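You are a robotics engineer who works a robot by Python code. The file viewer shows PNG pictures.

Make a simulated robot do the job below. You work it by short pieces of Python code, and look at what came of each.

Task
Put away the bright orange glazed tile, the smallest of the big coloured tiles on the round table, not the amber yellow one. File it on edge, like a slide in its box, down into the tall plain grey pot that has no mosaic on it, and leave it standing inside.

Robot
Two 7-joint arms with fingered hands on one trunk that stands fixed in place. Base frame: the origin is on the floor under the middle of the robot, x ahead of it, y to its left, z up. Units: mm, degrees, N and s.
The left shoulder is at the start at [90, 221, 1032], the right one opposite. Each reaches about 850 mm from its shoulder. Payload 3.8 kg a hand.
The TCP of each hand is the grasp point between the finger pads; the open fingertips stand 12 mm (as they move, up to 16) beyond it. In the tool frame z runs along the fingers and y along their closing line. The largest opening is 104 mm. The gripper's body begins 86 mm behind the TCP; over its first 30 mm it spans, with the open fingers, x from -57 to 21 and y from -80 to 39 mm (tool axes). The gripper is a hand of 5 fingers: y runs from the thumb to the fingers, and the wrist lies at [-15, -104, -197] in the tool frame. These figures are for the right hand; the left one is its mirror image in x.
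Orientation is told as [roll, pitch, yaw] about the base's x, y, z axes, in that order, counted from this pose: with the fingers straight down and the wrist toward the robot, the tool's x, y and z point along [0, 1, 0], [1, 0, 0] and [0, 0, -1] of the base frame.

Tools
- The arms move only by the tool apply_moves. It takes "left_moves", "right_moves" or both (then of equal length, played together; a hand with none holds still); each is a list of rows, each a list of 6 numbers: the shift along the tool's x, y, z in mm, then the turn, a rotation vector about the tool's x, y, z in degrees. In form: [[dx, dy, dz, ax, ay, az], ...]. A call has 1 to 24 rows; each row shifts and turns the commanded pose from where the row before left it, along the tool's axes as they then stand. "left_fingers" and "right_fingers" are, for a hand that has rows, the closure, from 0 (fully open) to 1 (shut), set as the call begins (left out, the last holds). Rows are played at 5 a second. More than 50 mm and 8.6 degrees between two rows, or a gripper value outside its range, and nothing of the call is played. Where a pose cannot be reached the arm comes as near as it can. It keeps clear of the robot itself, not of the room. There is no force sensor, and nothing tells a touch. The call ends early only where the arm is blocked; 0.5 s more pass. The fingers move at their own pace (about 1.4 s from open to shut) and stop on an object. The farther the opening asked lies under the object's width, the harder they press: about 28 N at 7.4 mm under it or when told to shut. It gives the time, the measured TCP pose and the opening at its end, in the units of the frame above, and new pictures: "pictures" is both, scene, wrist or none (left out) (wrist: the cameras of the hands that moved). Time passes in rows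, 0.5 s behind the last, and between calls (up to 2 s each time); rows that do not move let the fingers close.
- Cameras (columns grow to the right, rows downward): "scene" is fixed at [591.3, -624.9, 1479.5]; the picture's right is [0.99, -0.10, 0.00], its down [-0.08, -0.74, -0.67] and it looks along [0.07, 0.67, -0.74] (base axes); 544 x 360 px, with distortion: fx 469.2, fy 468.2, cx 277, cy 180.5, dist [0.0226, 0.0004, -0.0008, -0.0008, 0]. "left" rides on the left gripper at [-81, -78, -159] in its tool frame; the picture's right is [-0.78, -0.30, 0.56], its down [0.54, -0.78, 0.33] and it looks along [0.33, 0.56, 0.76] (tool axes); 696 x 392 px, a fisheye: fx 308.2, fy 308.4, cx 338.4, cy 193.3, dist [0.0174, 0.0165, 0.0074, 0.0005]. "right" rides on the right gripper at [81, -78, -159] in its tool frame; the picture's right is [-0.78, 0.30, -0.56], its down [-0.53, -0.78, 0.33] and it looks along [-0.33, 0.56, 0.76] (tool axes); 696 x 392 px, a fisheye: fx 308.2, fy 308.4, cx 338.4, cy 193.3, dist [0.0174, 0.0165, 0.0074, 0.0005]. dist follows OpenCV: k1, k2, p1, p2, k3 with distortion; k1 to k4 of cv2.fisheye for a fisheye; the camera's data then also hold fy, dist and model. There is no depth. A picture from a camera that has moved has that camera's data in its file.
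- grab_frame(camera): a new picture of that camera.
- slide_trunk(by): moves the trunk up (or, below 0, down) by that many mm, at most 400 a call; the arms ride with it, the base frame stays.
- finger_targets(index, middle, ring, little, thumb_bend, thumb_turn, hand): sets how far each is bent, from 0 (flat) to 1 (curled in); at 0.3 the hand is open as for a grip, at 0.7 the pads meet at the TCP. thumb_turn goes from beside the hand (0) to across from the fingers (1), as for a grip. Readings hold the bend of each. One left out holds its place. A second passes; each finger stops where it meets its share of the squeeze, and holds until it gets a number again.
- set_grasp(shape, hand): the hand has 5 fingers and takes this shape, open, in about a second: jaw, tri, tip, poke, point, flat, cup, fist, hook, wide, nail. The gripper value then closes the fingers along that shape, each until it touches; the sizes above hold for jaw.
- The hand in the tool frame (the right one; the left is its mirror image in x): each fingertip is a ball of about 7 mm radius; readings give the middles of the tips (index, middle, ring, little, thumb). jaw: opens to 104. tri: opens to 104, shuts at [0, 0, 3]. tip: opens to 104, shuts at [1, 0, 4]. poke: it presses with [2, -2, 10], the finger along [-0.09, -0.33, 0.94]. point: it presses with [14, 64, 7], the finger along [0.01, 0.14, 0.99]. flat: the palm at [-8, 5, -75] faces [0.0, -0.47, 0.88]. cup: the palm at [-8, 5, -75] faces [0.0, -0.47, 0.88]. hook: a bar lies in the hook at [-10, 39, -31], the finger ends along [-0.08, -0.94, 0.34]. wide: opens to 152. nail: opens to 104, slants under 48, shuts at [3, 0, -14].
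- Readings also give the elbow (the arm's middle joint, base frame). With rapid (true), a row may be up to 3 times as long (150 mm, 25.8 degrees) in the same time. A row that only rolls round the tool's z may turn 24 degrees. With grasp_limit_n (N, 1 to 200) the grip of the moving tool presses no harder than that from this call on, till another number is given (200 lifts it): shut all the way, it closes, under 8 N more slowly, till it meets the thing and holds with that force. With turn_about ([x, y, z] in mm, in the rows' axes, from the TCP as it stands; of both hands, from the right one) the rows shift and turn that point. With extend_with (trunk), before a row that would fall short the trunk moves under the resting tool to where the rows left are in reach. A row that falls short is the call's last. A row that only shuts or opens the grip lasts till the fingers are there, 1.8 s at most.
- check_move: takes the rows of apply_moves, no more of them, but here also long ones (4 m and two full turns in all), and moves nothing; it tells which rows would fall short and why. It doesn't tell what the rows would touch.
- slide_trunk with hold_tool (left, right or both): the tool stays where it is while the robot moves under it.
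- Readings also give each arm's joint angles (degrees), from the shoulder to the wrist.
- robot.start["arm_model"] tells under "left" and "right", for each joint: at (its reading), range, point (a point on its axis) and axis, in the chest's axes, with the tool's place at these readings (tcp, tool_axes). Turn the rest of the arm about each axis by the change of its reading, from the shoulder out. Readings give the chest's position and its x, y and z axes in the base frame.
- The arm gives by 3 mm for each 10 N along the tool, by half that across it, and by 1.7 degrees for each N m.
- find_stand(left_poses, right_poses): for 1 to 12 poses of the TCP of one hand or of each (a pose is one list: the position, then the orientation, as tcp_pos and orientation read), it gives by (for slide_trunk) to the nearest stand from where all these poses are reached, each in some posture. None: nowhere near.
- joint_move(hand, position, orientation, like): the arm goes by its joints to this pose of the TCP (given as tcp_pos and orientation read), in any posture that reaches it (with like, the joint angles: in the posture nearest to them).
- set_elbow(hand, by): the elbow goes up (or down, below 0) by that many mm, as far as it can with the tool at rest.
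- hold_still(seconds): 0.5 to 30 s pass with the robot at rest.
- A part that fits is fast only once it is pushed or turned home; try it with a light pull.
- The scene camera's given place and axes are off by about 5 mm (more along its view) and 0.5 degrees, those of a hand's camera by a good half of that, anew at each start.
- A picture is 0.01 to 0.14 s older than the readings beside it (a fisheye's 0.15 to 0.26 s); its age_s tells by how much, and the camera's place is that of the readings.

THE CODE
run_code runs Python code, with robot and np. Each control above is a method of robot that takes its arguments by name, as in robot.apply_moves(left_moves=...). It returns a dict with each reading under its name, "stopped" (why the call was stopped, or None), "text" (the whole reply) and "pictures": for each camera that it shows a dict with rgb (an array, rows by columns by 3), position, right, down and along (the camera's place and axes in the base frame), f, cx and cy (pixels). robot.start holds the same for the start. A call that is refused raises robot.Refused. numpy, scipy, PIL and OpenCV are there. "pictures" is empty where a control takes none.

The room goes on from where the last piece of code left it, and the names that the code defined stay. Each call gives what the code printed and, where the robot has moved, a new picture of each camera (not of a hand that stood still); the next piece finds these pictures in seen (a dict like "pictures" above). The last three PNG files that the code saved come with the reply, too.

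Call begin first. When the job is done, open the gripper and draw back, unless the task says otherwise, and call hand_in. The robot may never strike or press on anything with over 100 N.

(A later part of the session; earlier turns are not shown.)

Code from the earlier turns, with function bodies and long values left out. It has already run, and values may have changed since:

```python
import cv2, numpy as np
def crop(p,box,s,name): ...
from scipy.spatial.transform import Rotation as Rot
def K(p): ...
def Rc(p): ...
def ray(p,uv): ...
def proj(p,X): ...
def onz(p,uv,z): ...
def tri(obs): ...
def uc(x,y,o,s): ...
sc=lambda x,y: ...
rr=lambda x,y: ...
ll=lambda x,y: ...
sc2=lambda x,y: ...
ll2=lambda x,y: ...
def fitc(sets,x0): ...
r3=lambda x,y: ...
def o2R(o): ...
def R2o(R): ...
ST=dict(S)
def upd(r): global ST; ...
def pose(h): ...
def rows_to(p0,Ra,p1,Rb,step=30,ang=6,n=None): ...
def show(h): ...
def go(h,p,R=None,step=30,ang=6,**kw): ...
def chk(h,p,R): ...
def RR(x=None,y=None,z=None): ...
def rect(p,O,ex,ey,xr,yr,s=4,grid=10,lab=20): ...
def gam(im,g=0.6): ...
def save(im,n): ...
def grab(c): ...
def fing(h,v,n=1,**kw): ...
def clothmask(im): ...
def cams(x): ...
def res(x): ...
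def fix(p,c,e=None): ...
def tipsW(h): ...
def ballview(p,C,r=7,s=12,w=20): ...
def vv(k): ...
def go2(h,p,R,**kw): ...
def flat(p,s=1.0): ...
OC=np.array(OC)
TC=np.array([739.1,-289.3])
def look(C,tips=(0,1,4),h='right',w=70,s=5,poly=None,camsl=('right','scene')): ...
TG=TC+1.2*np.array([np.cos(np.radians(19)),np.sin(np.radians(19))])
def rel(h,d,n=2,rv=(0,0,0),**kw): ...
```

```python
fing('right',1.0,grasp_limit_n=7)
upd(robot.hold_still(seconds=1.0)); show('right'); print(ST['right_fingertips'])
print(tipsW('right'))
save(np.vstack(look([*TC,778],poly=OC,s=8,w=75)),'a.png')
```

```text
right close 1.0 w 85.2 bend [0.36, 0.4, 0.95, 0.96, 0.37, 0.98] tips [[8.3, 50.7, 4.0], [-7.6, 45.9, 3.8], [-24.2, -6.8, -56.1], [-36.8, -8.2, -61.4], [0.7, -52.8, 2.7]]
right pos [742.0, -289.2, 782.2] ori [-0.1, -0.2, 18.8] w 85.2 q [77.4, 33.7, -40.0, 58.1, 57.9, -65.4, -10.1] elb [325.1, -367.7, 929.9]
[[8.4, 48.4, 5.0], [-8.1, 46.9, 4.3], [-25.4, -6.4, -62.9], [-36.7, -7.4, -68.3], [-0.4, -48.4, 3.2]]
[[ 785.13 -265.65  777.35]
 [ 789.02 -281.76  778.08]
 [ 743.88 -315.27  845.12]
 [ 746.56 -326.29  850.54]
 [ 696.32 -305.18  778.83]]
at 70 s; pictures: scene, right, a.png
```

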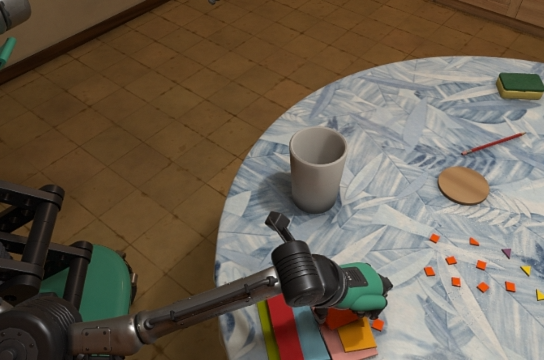

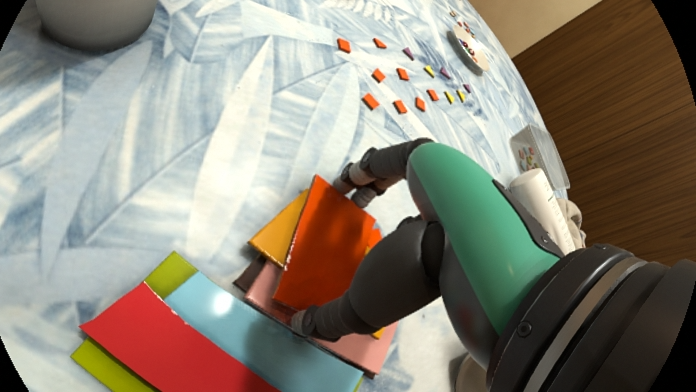

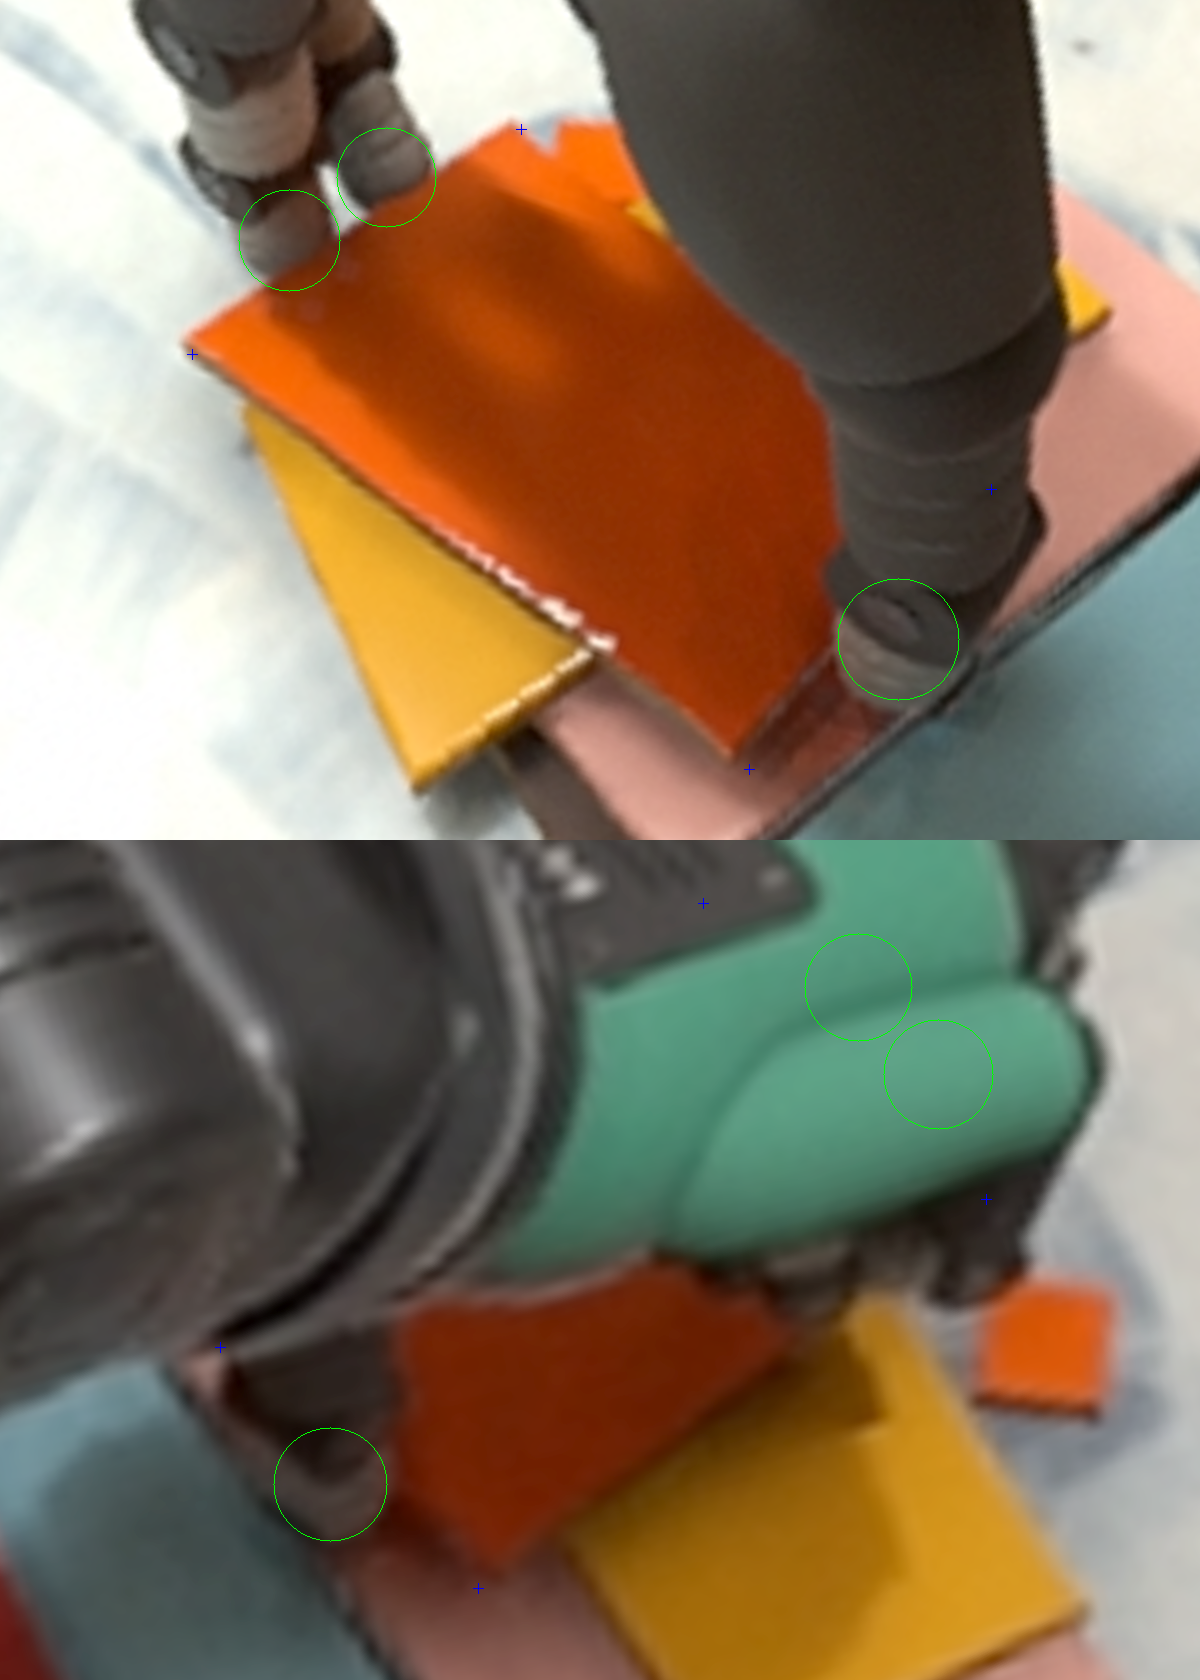

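```python
def toolview(h='right',c='right',z=2,s=6):
    p=fix(grab(c),c);P,R=pose(h)
    return rect(p,P+R[:,2]*z,R[:,1],-R[:,0],(-65,65),(-45,45),s)
a0=toolview()
rel('right',[0,0,12],5)
upd(robot.hold_still(seconds=0.5)); a1=toolview(); print(ST['right_width'],ST['right_fingertips'])
upd(robot.hold_still(seconds=6)); a2=toolview(); print(ST['right_width'],ST['right_fingertips'])
save(np.vstack([a0,a1,a2]),'a.png')
```

```text
right pos [740.9, -288.3, 795.7] ori [-0.1, -0.2, 18.8] w 85.2 q [78.5, 33.8, -39.8, 58.6, 57.8, -66.9, -9.7] elb [325.0, -369.4, 934.0]
85.2 [[8.4, 48.4, 5.0], [-8.1, 46.9, 4.3], [-25.0, -4.0, -65.7], [-37.5, -4.5, -70.6], [-0.4, -48.4, 3.2]]
84.4 [[8.5, 48.3, 4.4], [-8.1, 46.9, 4.3], [-25.0, -4.0, -65.7], [-37.5, -4.5, -70.6], [0.1, -50.6, 3.6]]
at 78 s; pictures: scene, right, a.png
```

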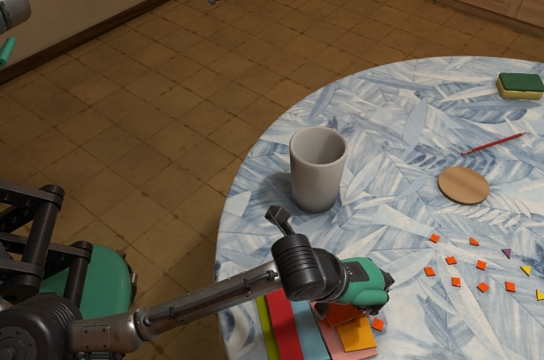

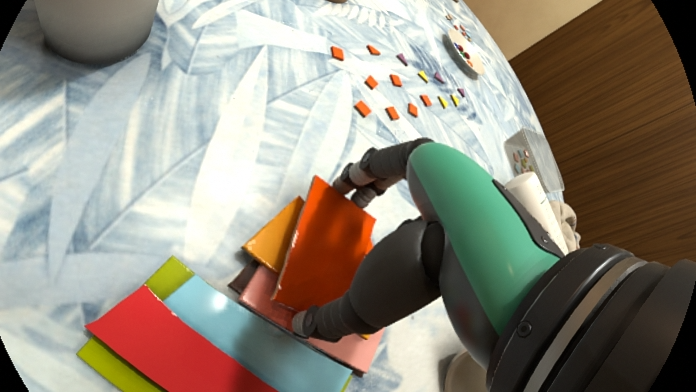

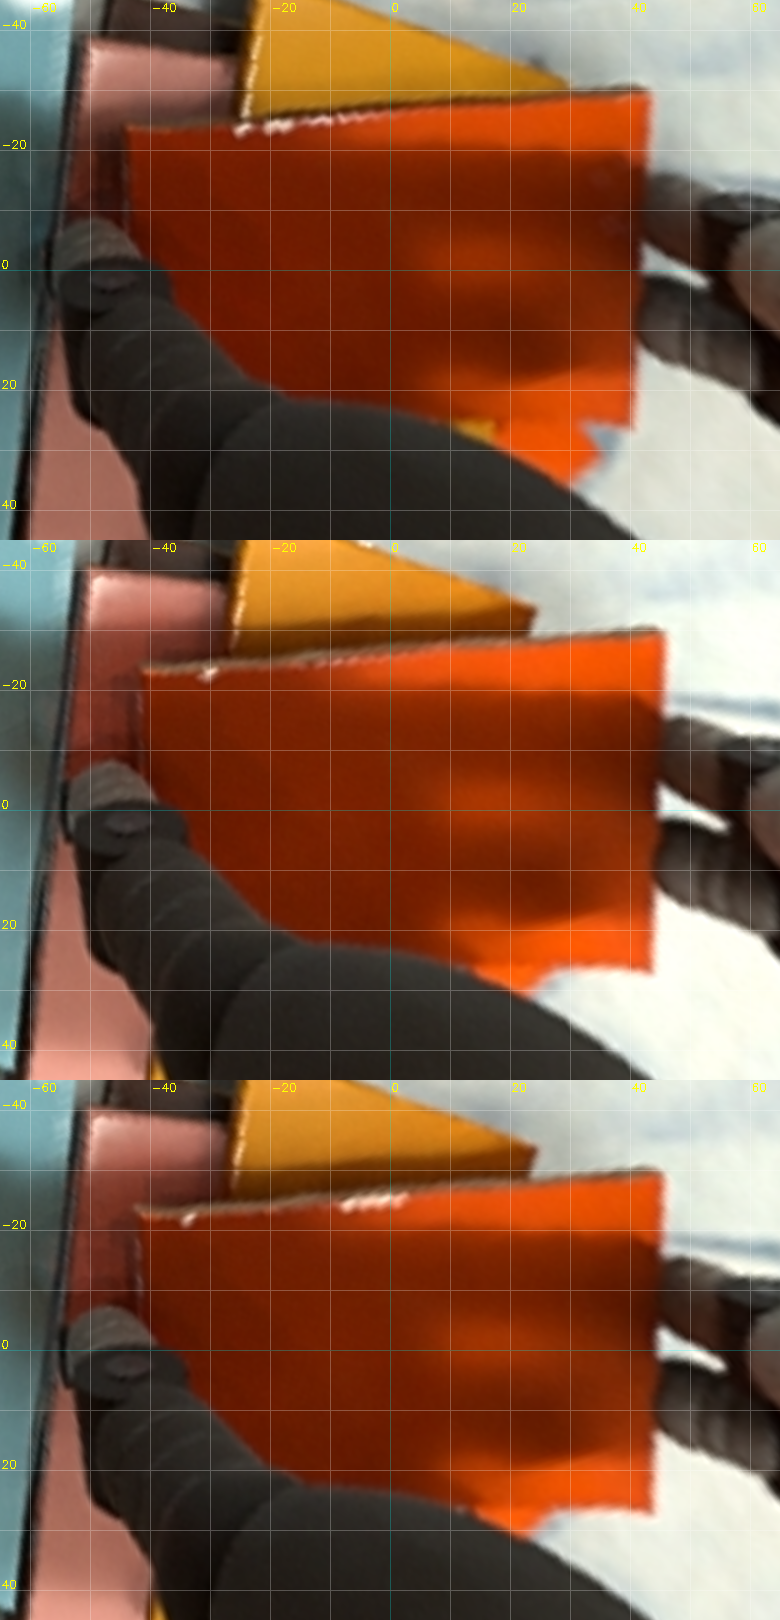

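```python
H1=np.array([640,-140,980.]);R1=o2R([45,0,30])
R2=RR(y=-R1[:,2],z=-R1[:,0]);print(R2o(R2))
chk('right',H1,R1)
chk('left',H1+R1[:,0]*100,R2)
chk('left',H1+R1[:,0]*13,R2)
# second handover: left in handshake pose, right from above
for yaw in (0,20,40,60):
    Rz=Rot.from_euler('z',yaw,degrees=True).as_matrix()
    RL=Rz@RR(x=[0,0,-1],z=[0,-1,0])
    print(yaw,R2o(RL)); chk('left',H1+[0,0,20],RL)
    chk('right',H1+[0,0,60],[0,0,yaw])
```

```text
[ -0. -45. -60.]
every row is in reach
right fingertips at the last pose, as now bent (base frame): [[676.0, -109.0, 981.0], [681.0, -119.0, 970.0], [668.0, -198.0, 1007.0], [673.0, -209.0, 1002.0], [595.0, -164.0, 976.0]]
every row is in reach
left fingertips at the last pose, as now bent (base frame): [[611.0, -97.0, 1082.0], [591.0, -44.0, 1083.0], [601.0, -29.0, 1087.0], [608.0, -18.0, 1091.0], [586.0, -53.0, 1033.0]]
every row is in reach
left fingertips at the last pose, as now bent (base frame): [[642.0, -150.0, 1021.0], [622.0, -97.0, 1022.0], [632.0, -83.0, 1025.0], [639.0, -72.0, 1029.0], [616.0, -106.0, 971.0]]
0 [-90.   0.   0.]
every row is in reach
left fingertips at the last pose, as now bent (base frame): [[671.0, -134.0, 1003.0], [632.0, -94.0, 993.0], [629.0, -86.0, 977.0], [629.0, -79.0, 965.0], [600.0, -133.0, 1002.0]]
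every row is in reach
right fingertips at the last pose, as now bent (base frame): [[687.0, -132.0, 1035.0], [686.0, -148.0, 1035.0], [635.0, -166.0, 1105.0], [634.0, -178.0, 1109.0], [589.0, -141.0, 1036.0]]
20 [-90.   0.  20.]
every row is in reach
left fingertips at the last pose, as now bent (base frame): [[667.0, -123.0, 1002.0], [617.0, -98.0, 993.0], [611.0, -92.0, 977.0], [608.0, -85.0, 965.0], [600.0, -146.0, 1002.0]]
every row is in reach
right fingertips at the last pose, as now bent (base frame): [[681.0, -117.0, 1035.0], [686.0, -132.0, 1035.0], [644.0, -165.0, 1105.0], [647.0, -177.0, 1109.0], [592.0, -158.0, 1036.0]]
40 [-90.   0.  40.]
every row is in reach
left fingertips at the last pose, as now bent (base frame): [[659.0, -113.0, 1002.0], [603.0, -107.0, 993.0], [596.0, -103.0, 977.0], [590.0, -98.0, 965.0], [603.0, -158.0, 1002.0]]
every row is in reach
right fingertips at the last pose, as now bent (base frame): [[670.0, -104.0, 1035.0], [680.0, -116.0, 1035.0], [652.0, -162.0, 1105.0], [659.0, -172.0, 1109.0], [601.0, -173.0, 1036.0]]
60 [-90.   0.  60.]
every row is in reach
left fingertips at the last pose, as now bent (base frame): [[648.0, -107.0, 1002.0], [594.0, -121.0, 993.0], [585.0, -119.0, 977.0], [579.0, -117.0, 965.0], [611.0, -168.0, 1002.0]]
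every row is in reach
right fingertips at the last pose, as now bent (base frame): [[656.0, -95.0, 1035.0], [669.0, -104.0, 1035.0], [659.0, -156.0, 1105.0], [669.0, -163.0, 1109.0], [614.0, -184.0, 1036.0]]
at 78 s; pictures: scene
```

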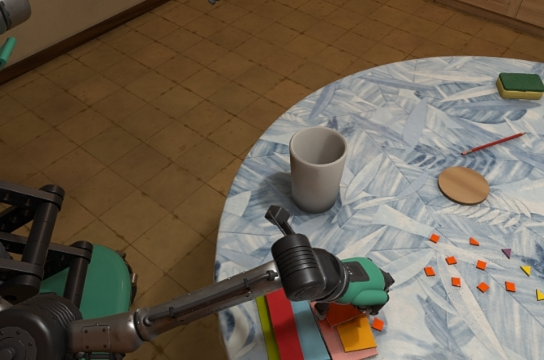

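```python
def goe(h,p,R=None,v=14,w=3.5,**kw):
    p0,Ra=pose(h)
    if R is None: R=Ra
    R=np.array(R,float)
    if R.shape==(3,): R=o2R(R)
    p=np.array(p,float);rv=Rot.from_matrix(Ra.T@R).as_rotvec()
    n=int(np.clip(np.ceil(1.5*max(np.linalg.norm(p-p0)/v,np.degrees(np.linalg.norm(rv))/w)),3,24))
    t=np.linspace(0,1,n+1);s=t*t*(3-2*t);rows=[]
    for i in range(n):
        Ri=Ra@Rot.from_rotvec(rv*s[i]).as_matrix();ds=s[i+1]-s[i]
        rows.append([*map(float,Ri.T@(p-p0)*ds),*map(float,np.degrees(rv*ds))])
    r=upd(robot.apply_moves(**{h+'_moves':rows},**kw));show(h);return r
upd(robot.set_grasp(shape='tri',hand='left'))
goe('left',H1+R1[:,0]*150,R2,v=25,w=6,left_fingers=0.62)
print(ST['left_fingertips'],ST['right_width'])
goe('right',[720,-275,900],[0,0,22])
goe('right',H1,R1)
print(ST['right_fingertips'])
```

```text
left pos [583.3, -49.5, 1086.7] ori [0.1, -45.2, -60.4] w 39.7 q [86.2, 33.3, -44.3, 105.0, 78.3, -44.3, 1.3] elb [337.1, 364.9, 962.2]
[[-8.2, 26.4, 4.8], [8.5, 28.1, 4.1], [24.7, -7.5, -54.9], [35.5, -7.9, -61.8], [-0.7, -28.3, 3.0]] 85.6
right pos [720.3, -274.4, 897.7] ori [-0.1, 0.1, 22.2] w 85.6 q [86.2, 36.2, -39.0, 65.9, 61.0, -79.1, -7.3] elb [330.3, -376.1, 970.0]
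right pos [639.9, -141.0, 981.5] ori [44.9, -0.3, 30.1] w 85.3 q [81.6, 29.2, -24.1, 67.7, 89.4, -89.9, 10.6] elb [336.4, -351.6, 947.2]
[[7.7, 48.2, 4.2], [-7.4, 47.0, 3.8], [-25.0, -4.0, -65.7], [-37.5, -4.5, -70.6], [0.1, -50.6, 3.6]]
at 90 s; pictures: scene, right, left
```

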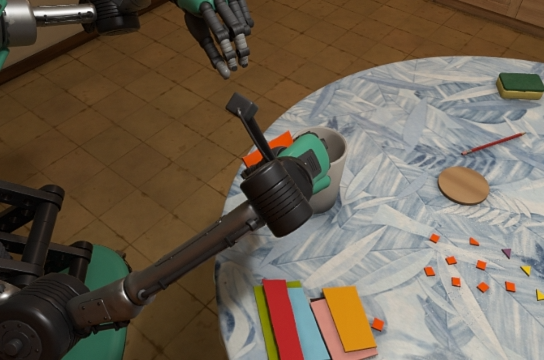

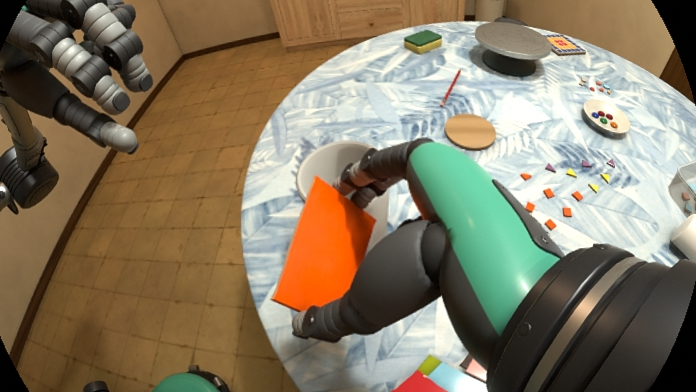

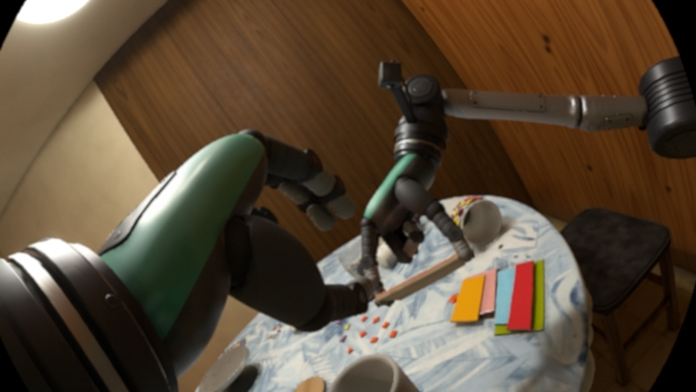

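```python
P,R=pose('right')
def t1(v):
    P,R=pose('right');return P+R@np.array(v,float)
R2=RR(y=-R[:,2],z=-R[:,0])
goe('left',t1([52,3,4]),R2)
upd(robot.hold_still(seconds=0.5))
def inR(X,h='right'):
    P,R=pose(h);return (np.array(X)-P)@R
print(inR(tipsW('left')))
tile1=np.array([[29.5,44,2],[-27,42,2],[-22.5,-40,2],[23,-43,2]])
def look2(C,camsl,poly=None,w=70,s=7,tips={'right':(0,1,4),'left':(0,1,4)},asp=.7):
    out=[]
    for c in camsl:
        p=fix(grab(c),c);C=np.array(C,float);LAST[c]=p
        d=C-p['position'];d/=np.linalg.norm(d);ex=np.cross(p['down'],d);ex/=np.linalg.norm(ex);ey=np.cross(d,ex)
        im=gam(rect(p,C,ex,ey,(-w,w),(-w*asp,w*asp),s,grid=0),.7)
        def to(X):
            v=X-p['position'];k=((C-p['position'])@d)/(v@d);Y=p['position']+v*k-C
            return (int(round((Y@ex+w)*s)),int(round((Y@ey+w*asp)*s))),k
        def back(u,v,p=p,ex=ex,ey=ey,C=C): return (p,proj(p,C+ex*(u/s-w)+ey*(v/s-w*asp))[0])
        BACK[c]=back
        for h,ts in tips.items():
            for t in ts:
                q,k=to(tipsW(h)[t]);cv2.circle(im,q,int(7*k*s),(0,255,0) if h=='right' else (0,255,255),1)
        if poly is not None:
            for X in poly: cv2.drawMarker(im,to(X)[0],(0,0,255),cv2.MARKER_CROSS,12,1)
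        out.append(im)
    return out
LAST={};BACK={}
save(np.vstack(look2(t1([20,0,3]),('right','left'),poly=[t1(v) for v in tile1],w=80)),'a.png')
```

```text
left pos [622.3, -103.3, 1015.0] ori [0.0, -45.1, -59.8] w 39.7 q [82.6, 25.3, -51.8, 96.0, 71.9, -35.8, -2.7] elb [350.5, 325.5, 936.5]
[[ 48.37  -4.56 -20.46]
 [ 49.03  12.15 -22.08]
 [107.99  28.32  13.6 ]
 [114.86  39.13  14.05]
 [ 50.15   2.68  34.27]]
at 94 s; pictures: scene, left, a.png
```

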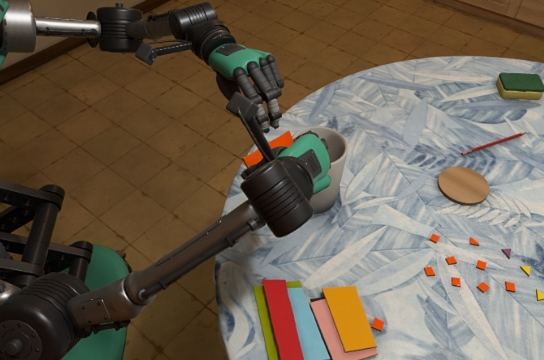

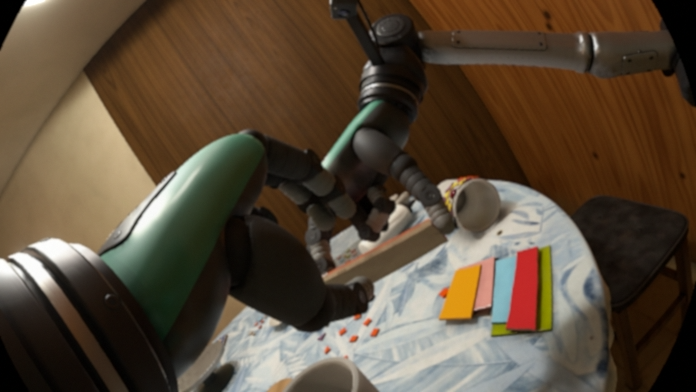

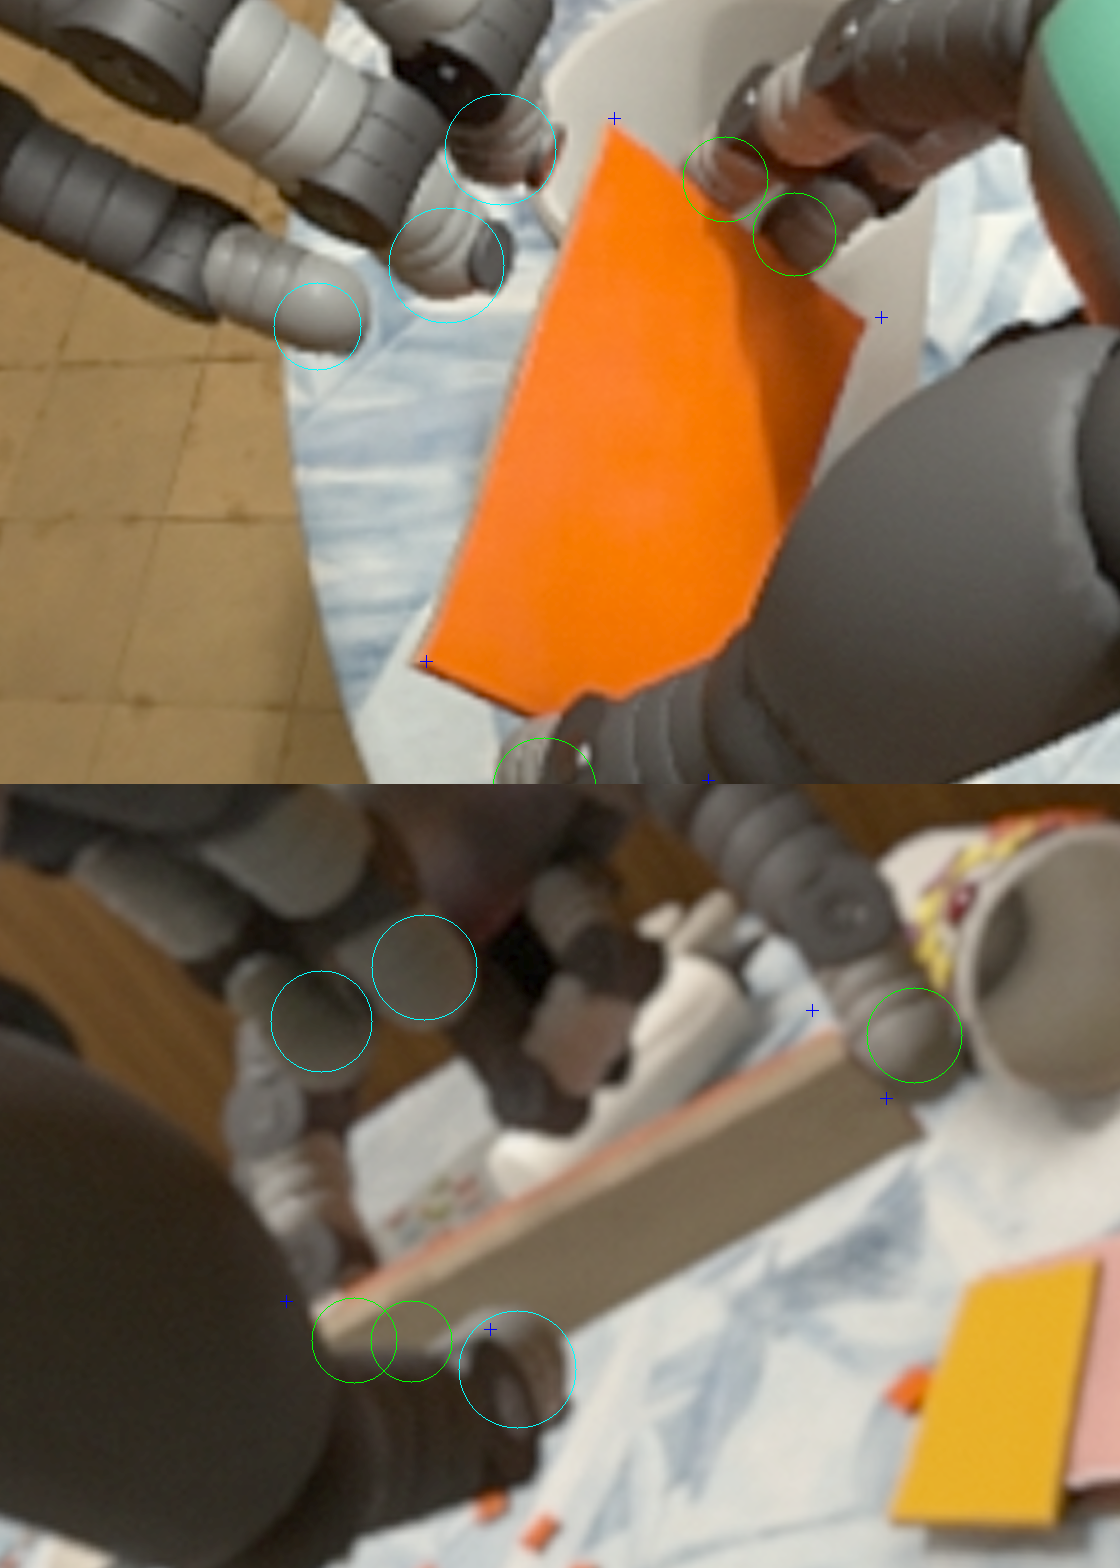

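```python
P,R=pose('right')
rel('left',R@np.array([-37.5,0,-1.0]),6)
fing('left',0.82)
upd(robot.hold_still(seconds=0.5))
print(inR(tipsW('left')),ST['right_fingertips'])
save(np.vstack(look2(t1([15,0,3]),('right','left'),poly=[t1(v) for v in tile1],w=70,s=8)),'a.png')
```

```text
left pos [636.1, -126.6, 990.8] ori [0.1, -45.0, -60.0] w 39.7 q [81.6, 21.0, -53.8, 90.7, 70.8, -33.0, -5.6] elb [353.8, 302.5, 931.9]
left close 0.82 w 16.6 bend [0.64, 0.65, 0.96, 0.97, 0.64, 1.0] tips [[-7.7, 15.3, 4.0], [9.1, 14.7, 2.5], [24.9, -7.0, -56.4], [36.5, -7.8, -63.1], [0.0, -14.3, 2.4]]
[[ 13.3   -3.67 -13.29]
 [ 14.6   13.44 -13.02]
 [ 72.72  29.57  10.44]
 [ 79.15  41.21  10.28]
 [ 14.15   4.91  20.75]] [[7.9, 48.0, 3.3], [-8.5, 46.7, 3.4], [-25.0, -4.0, -65.7], [-37.5, -4.5, -70.6], [0.2, -49.8, 3.7]]
at 97 s; pictures: scene, left, a.png
```

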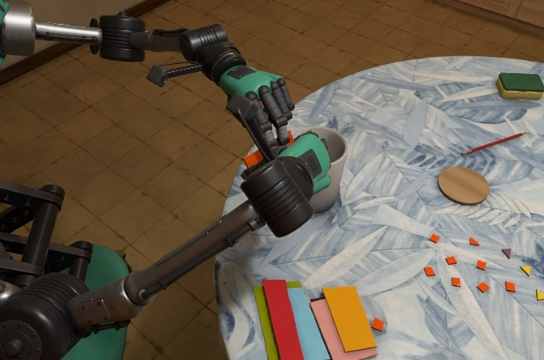

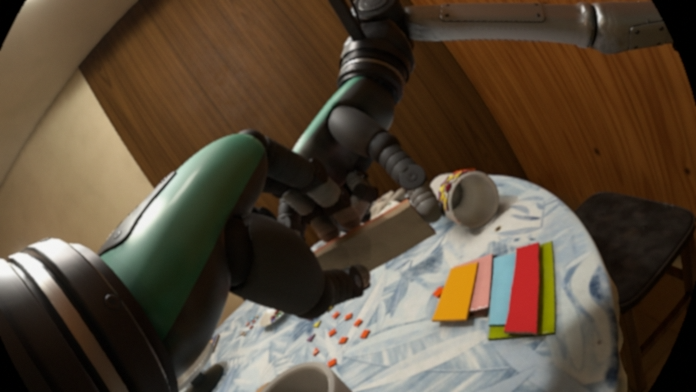

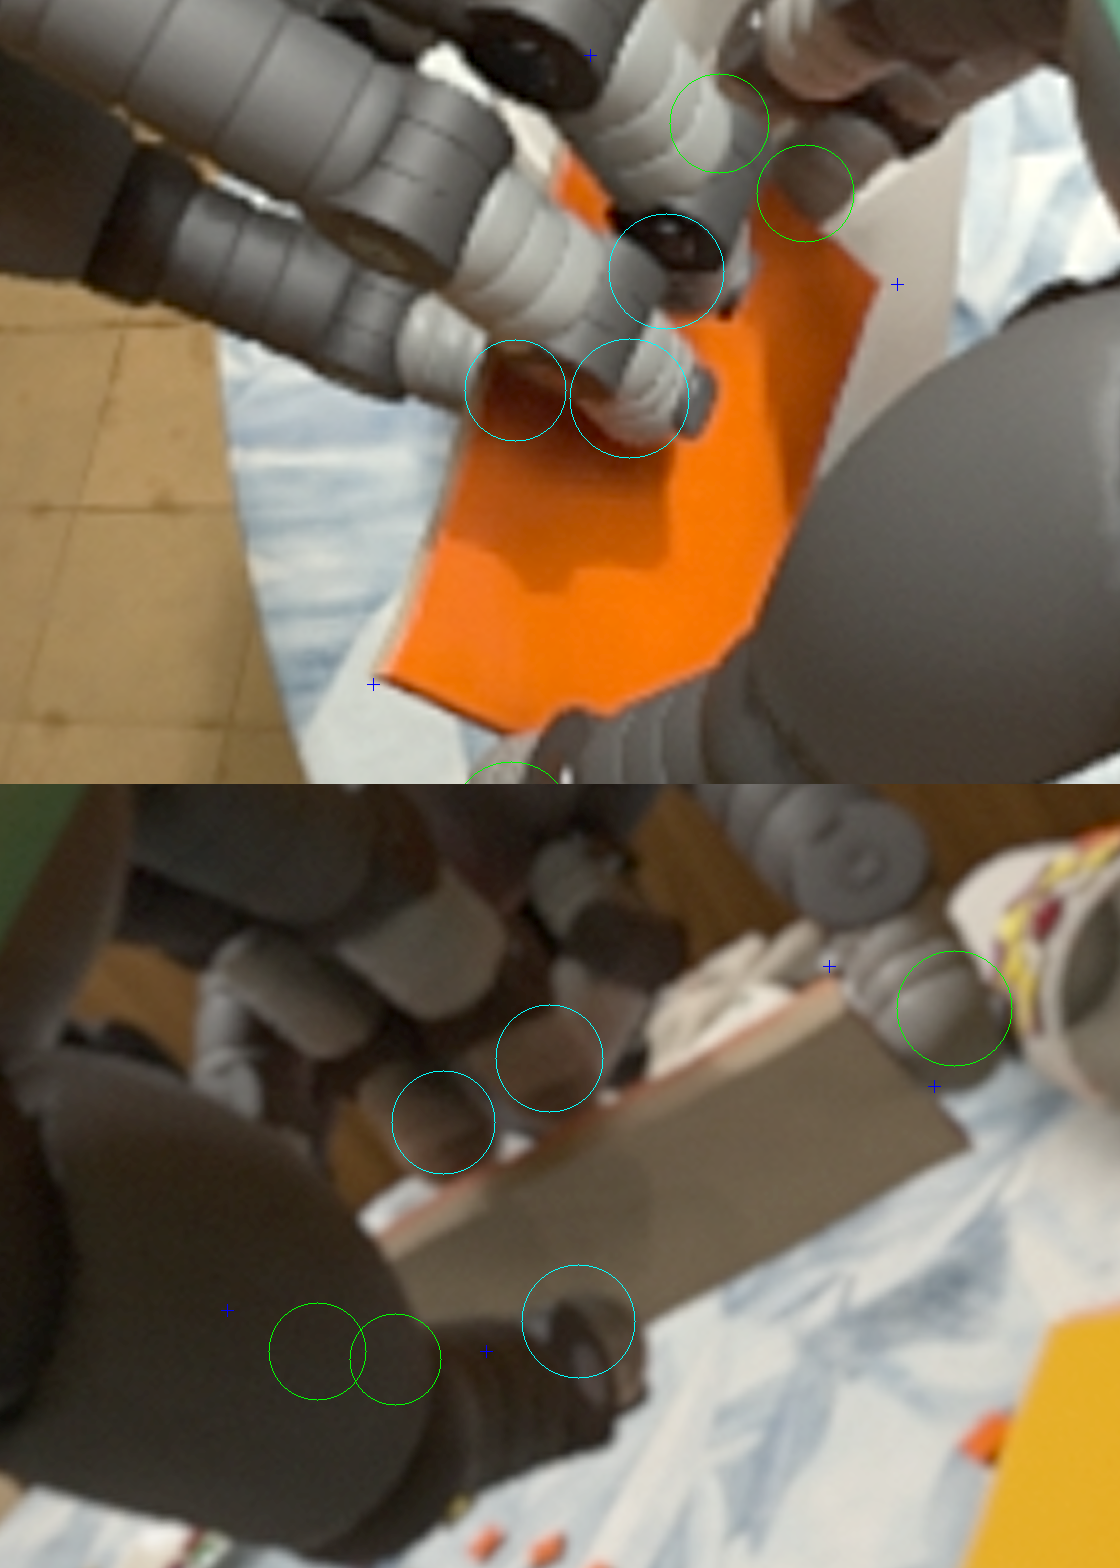

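```python
P,R=pose('right')
rel('left',R@np.array([-2,0,0.3]),1)
fing('left',1.0,grasp_limit_n=12)
upd(robot.hold_still(seconds=1.5))
print(ST['left_width'],ST['left_fingertips'],ST['left_bend']);print(inR(tipsW('left')),ST['right_width'],ST['right_fingertips'])
save(np.vstack(look2(t1([15,0,3]),('right','left'),poly=[t1(v) for v in tile1],w=70,s=8)),'a.png')
```

```text
left pos [635.8, -127.2, 989.9] ori [0.0, -45.1, -59.8] w 19.3 q [81.5, 20.8, -53.9, 90.6, 70.5, -32.8, -5.5] elb [353.3, 304.3, 931.8]
left close 1.0 w 0.8 bend [0.7, 0.7, 0.98, 0.99, 0.69, 1.0] tips [[-8.8, 7.5, 4.3], [9.4, 7.2, 4.6], [25.4, -7.1, -60.1], [36.0, -6.5, -66.1], [0.3, -7.7, 3.2]]
0.8 [[-8.8, 7.5, 4.3], [9.4, 7.2, 4.6], [25.3, -3.6, -66.2], [36.4, -5.6, -71.0], [0.3, -7.7, 3.2]] [0.7, 0.7, 1.0, 1.0, 0.69, 1.0]
[[11.23 -4.4  -3.9 ]
 [10.9  13.8  -3.53]
 [81.66 29.75  7.45]
 [86.45 40.85  9.5 ]
 [12.29  4.65 11.34]] 84.0 [[8.4, 47.8, 4.4], [-8.1, 47.3, 3.4], [-25.0, -4.0, -65.7], [-37.5, -4.5, -70.6], [-0.5, -49.6, 3.7]]
at 101 s; pictures: scene, left, a.png
```

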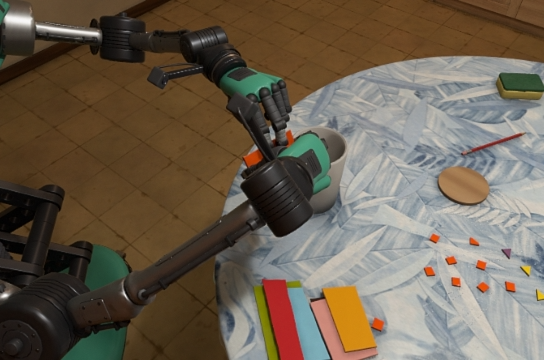

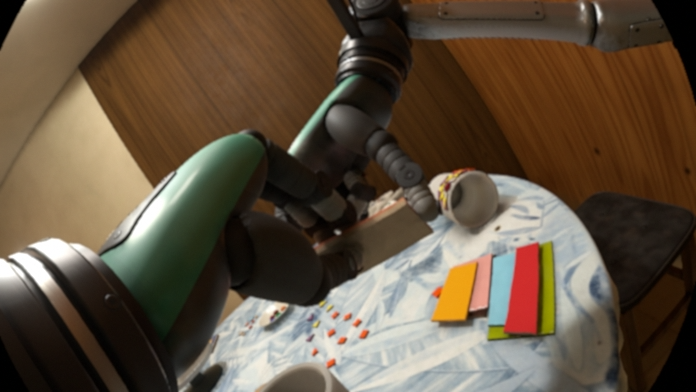

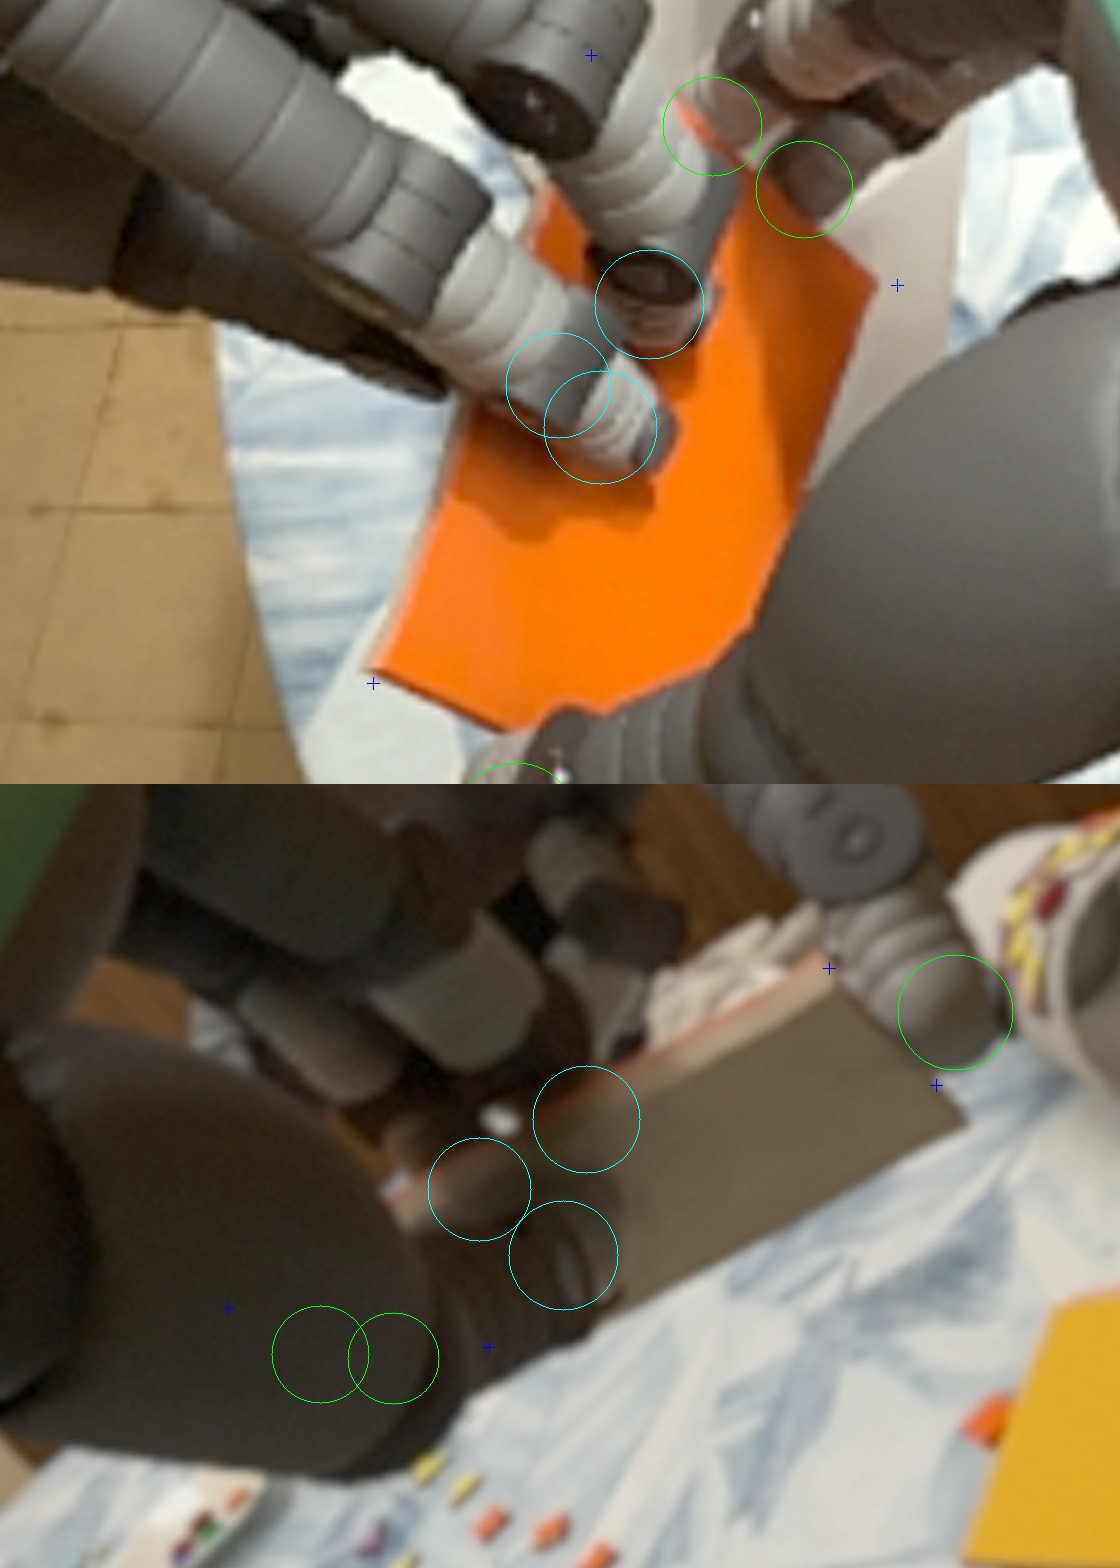

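```python
l0=grab('left');r0=grab('right')
P,R=pose('right')
rel('left',R@np.array([4,0,0]),2)
upd(robot.hold_still(seconds=0.5))
l1=grab('left');r1=grab('right')
def cr(p,b,s): return gam(cv2.resize(p['rgb'][b[1]:b[3],b[0]:b[2]],None,fx=s,fy=s,interpolation=cv2.INTER_CUBIC),.7)
def gridim(im,g=50):
    im=im.copy();im[::g]=im[::g]//2+100;im[:,::g]=im[:,::g]//2+100;return im
save(np.vstack([np.hstack([gridim(cr(p,(310,160,450,300),5)) for p in (l0,l1)]),np.hstack([gridim(cr(p,(255,185,395,325),5)) for p in (r0,r1)])]),'a.png')
print(ST['left_width'],ST['left_fingertips'],ST['right_width'],ST['right_fingertips'])
```

```text
left pos [635.7, -127.5, 990.2] ori [0.0, -44.9, -59.9] w 0.8 q [81.6, 21.0, -53.7, 90.9, 70.5, -33.1, -5.2] elb [351.8, 303.7, 932.7]
0.8 [[-9.9, 5.5, 3.1], [9.4, 7.2, 4.6], [25.3, -3.6, -66.2], [36.4, -5.6, -71.0], [0.3, -7.7, 3.2]] 84.0 [[8.4, 47.8, 4.4], [-8.1, 47.3, 3.4], [-25.0, -4.0, -65.7], [-37.5, -4.5, -70.6], [1.0, -50.3, 2.7]]
at 102 s; pictures: scene, a.png
```

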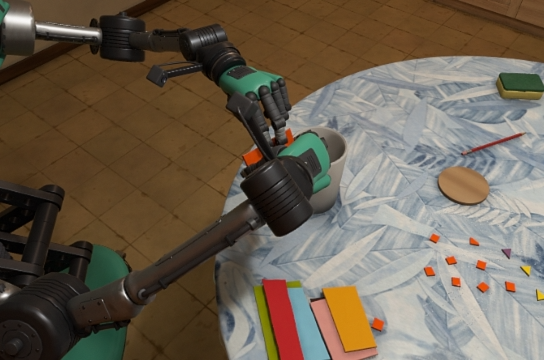

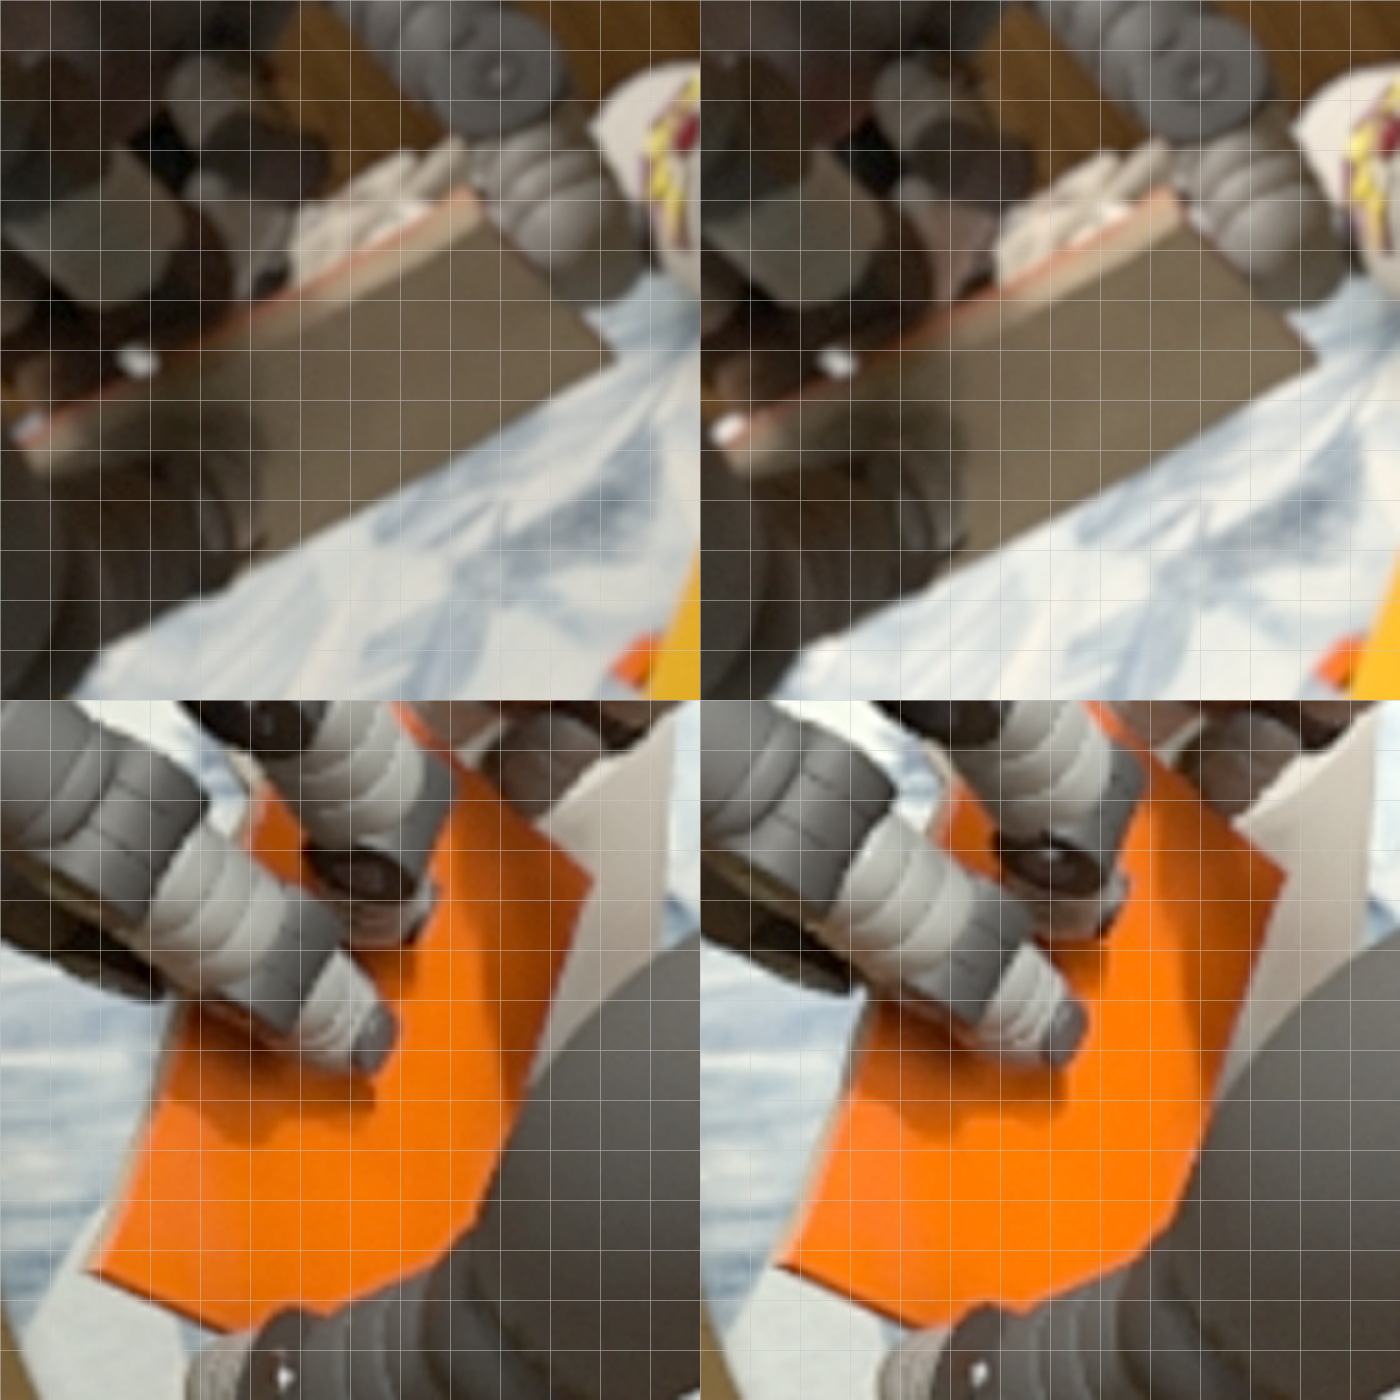

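```python
P,R=pose('right')
rel('left',R@np.array([-2.5,0,0]),1)
fing('right',0.0)
upd(robot.hold_still(seconds=0.5))
l2=grab('left');r2=grab('right')
print(ST['left_width'],ST['left_fingertips'])
save(np.vstack([np.hstack([gridim(cr(p,(310,160,450,300),5)) for p in (l1,l2)]),np.hstack([gridim(cr(p,(255,185,395,325),5)) for p in (r1,r2)])]),'a.png')
```

```text
left pos [636.8, -127.7, 989.6] ori [0.1, -44.9, -59.9] w 0.8 q [81.6, 20.8, -53.8, 90.7, 70.4, -33.0, -5.3] elb [351.5, 301.9, 928.9]
right close 0.0 w 97.5 bend [0.33, 0.3, 0.96, 0.97, 0.34, 0.97] tips [[9.2, 53.6, 3.5], [-8.9, 58.6, 4.5], [-24.9, -6.2, -57.2], [-36.6, -7.1, -64.2], [0.1, -58.5, 2.1]]
0.8 [[-9.9, 5.5, 3.1], [9.4, 7.2, 4.6], [25.3, -3.6, -66.2], [36.4, -5.6, -71.0], [0.3, -7.7, 3.2]]
at 106 s; pictures: scene, right, a.png
```

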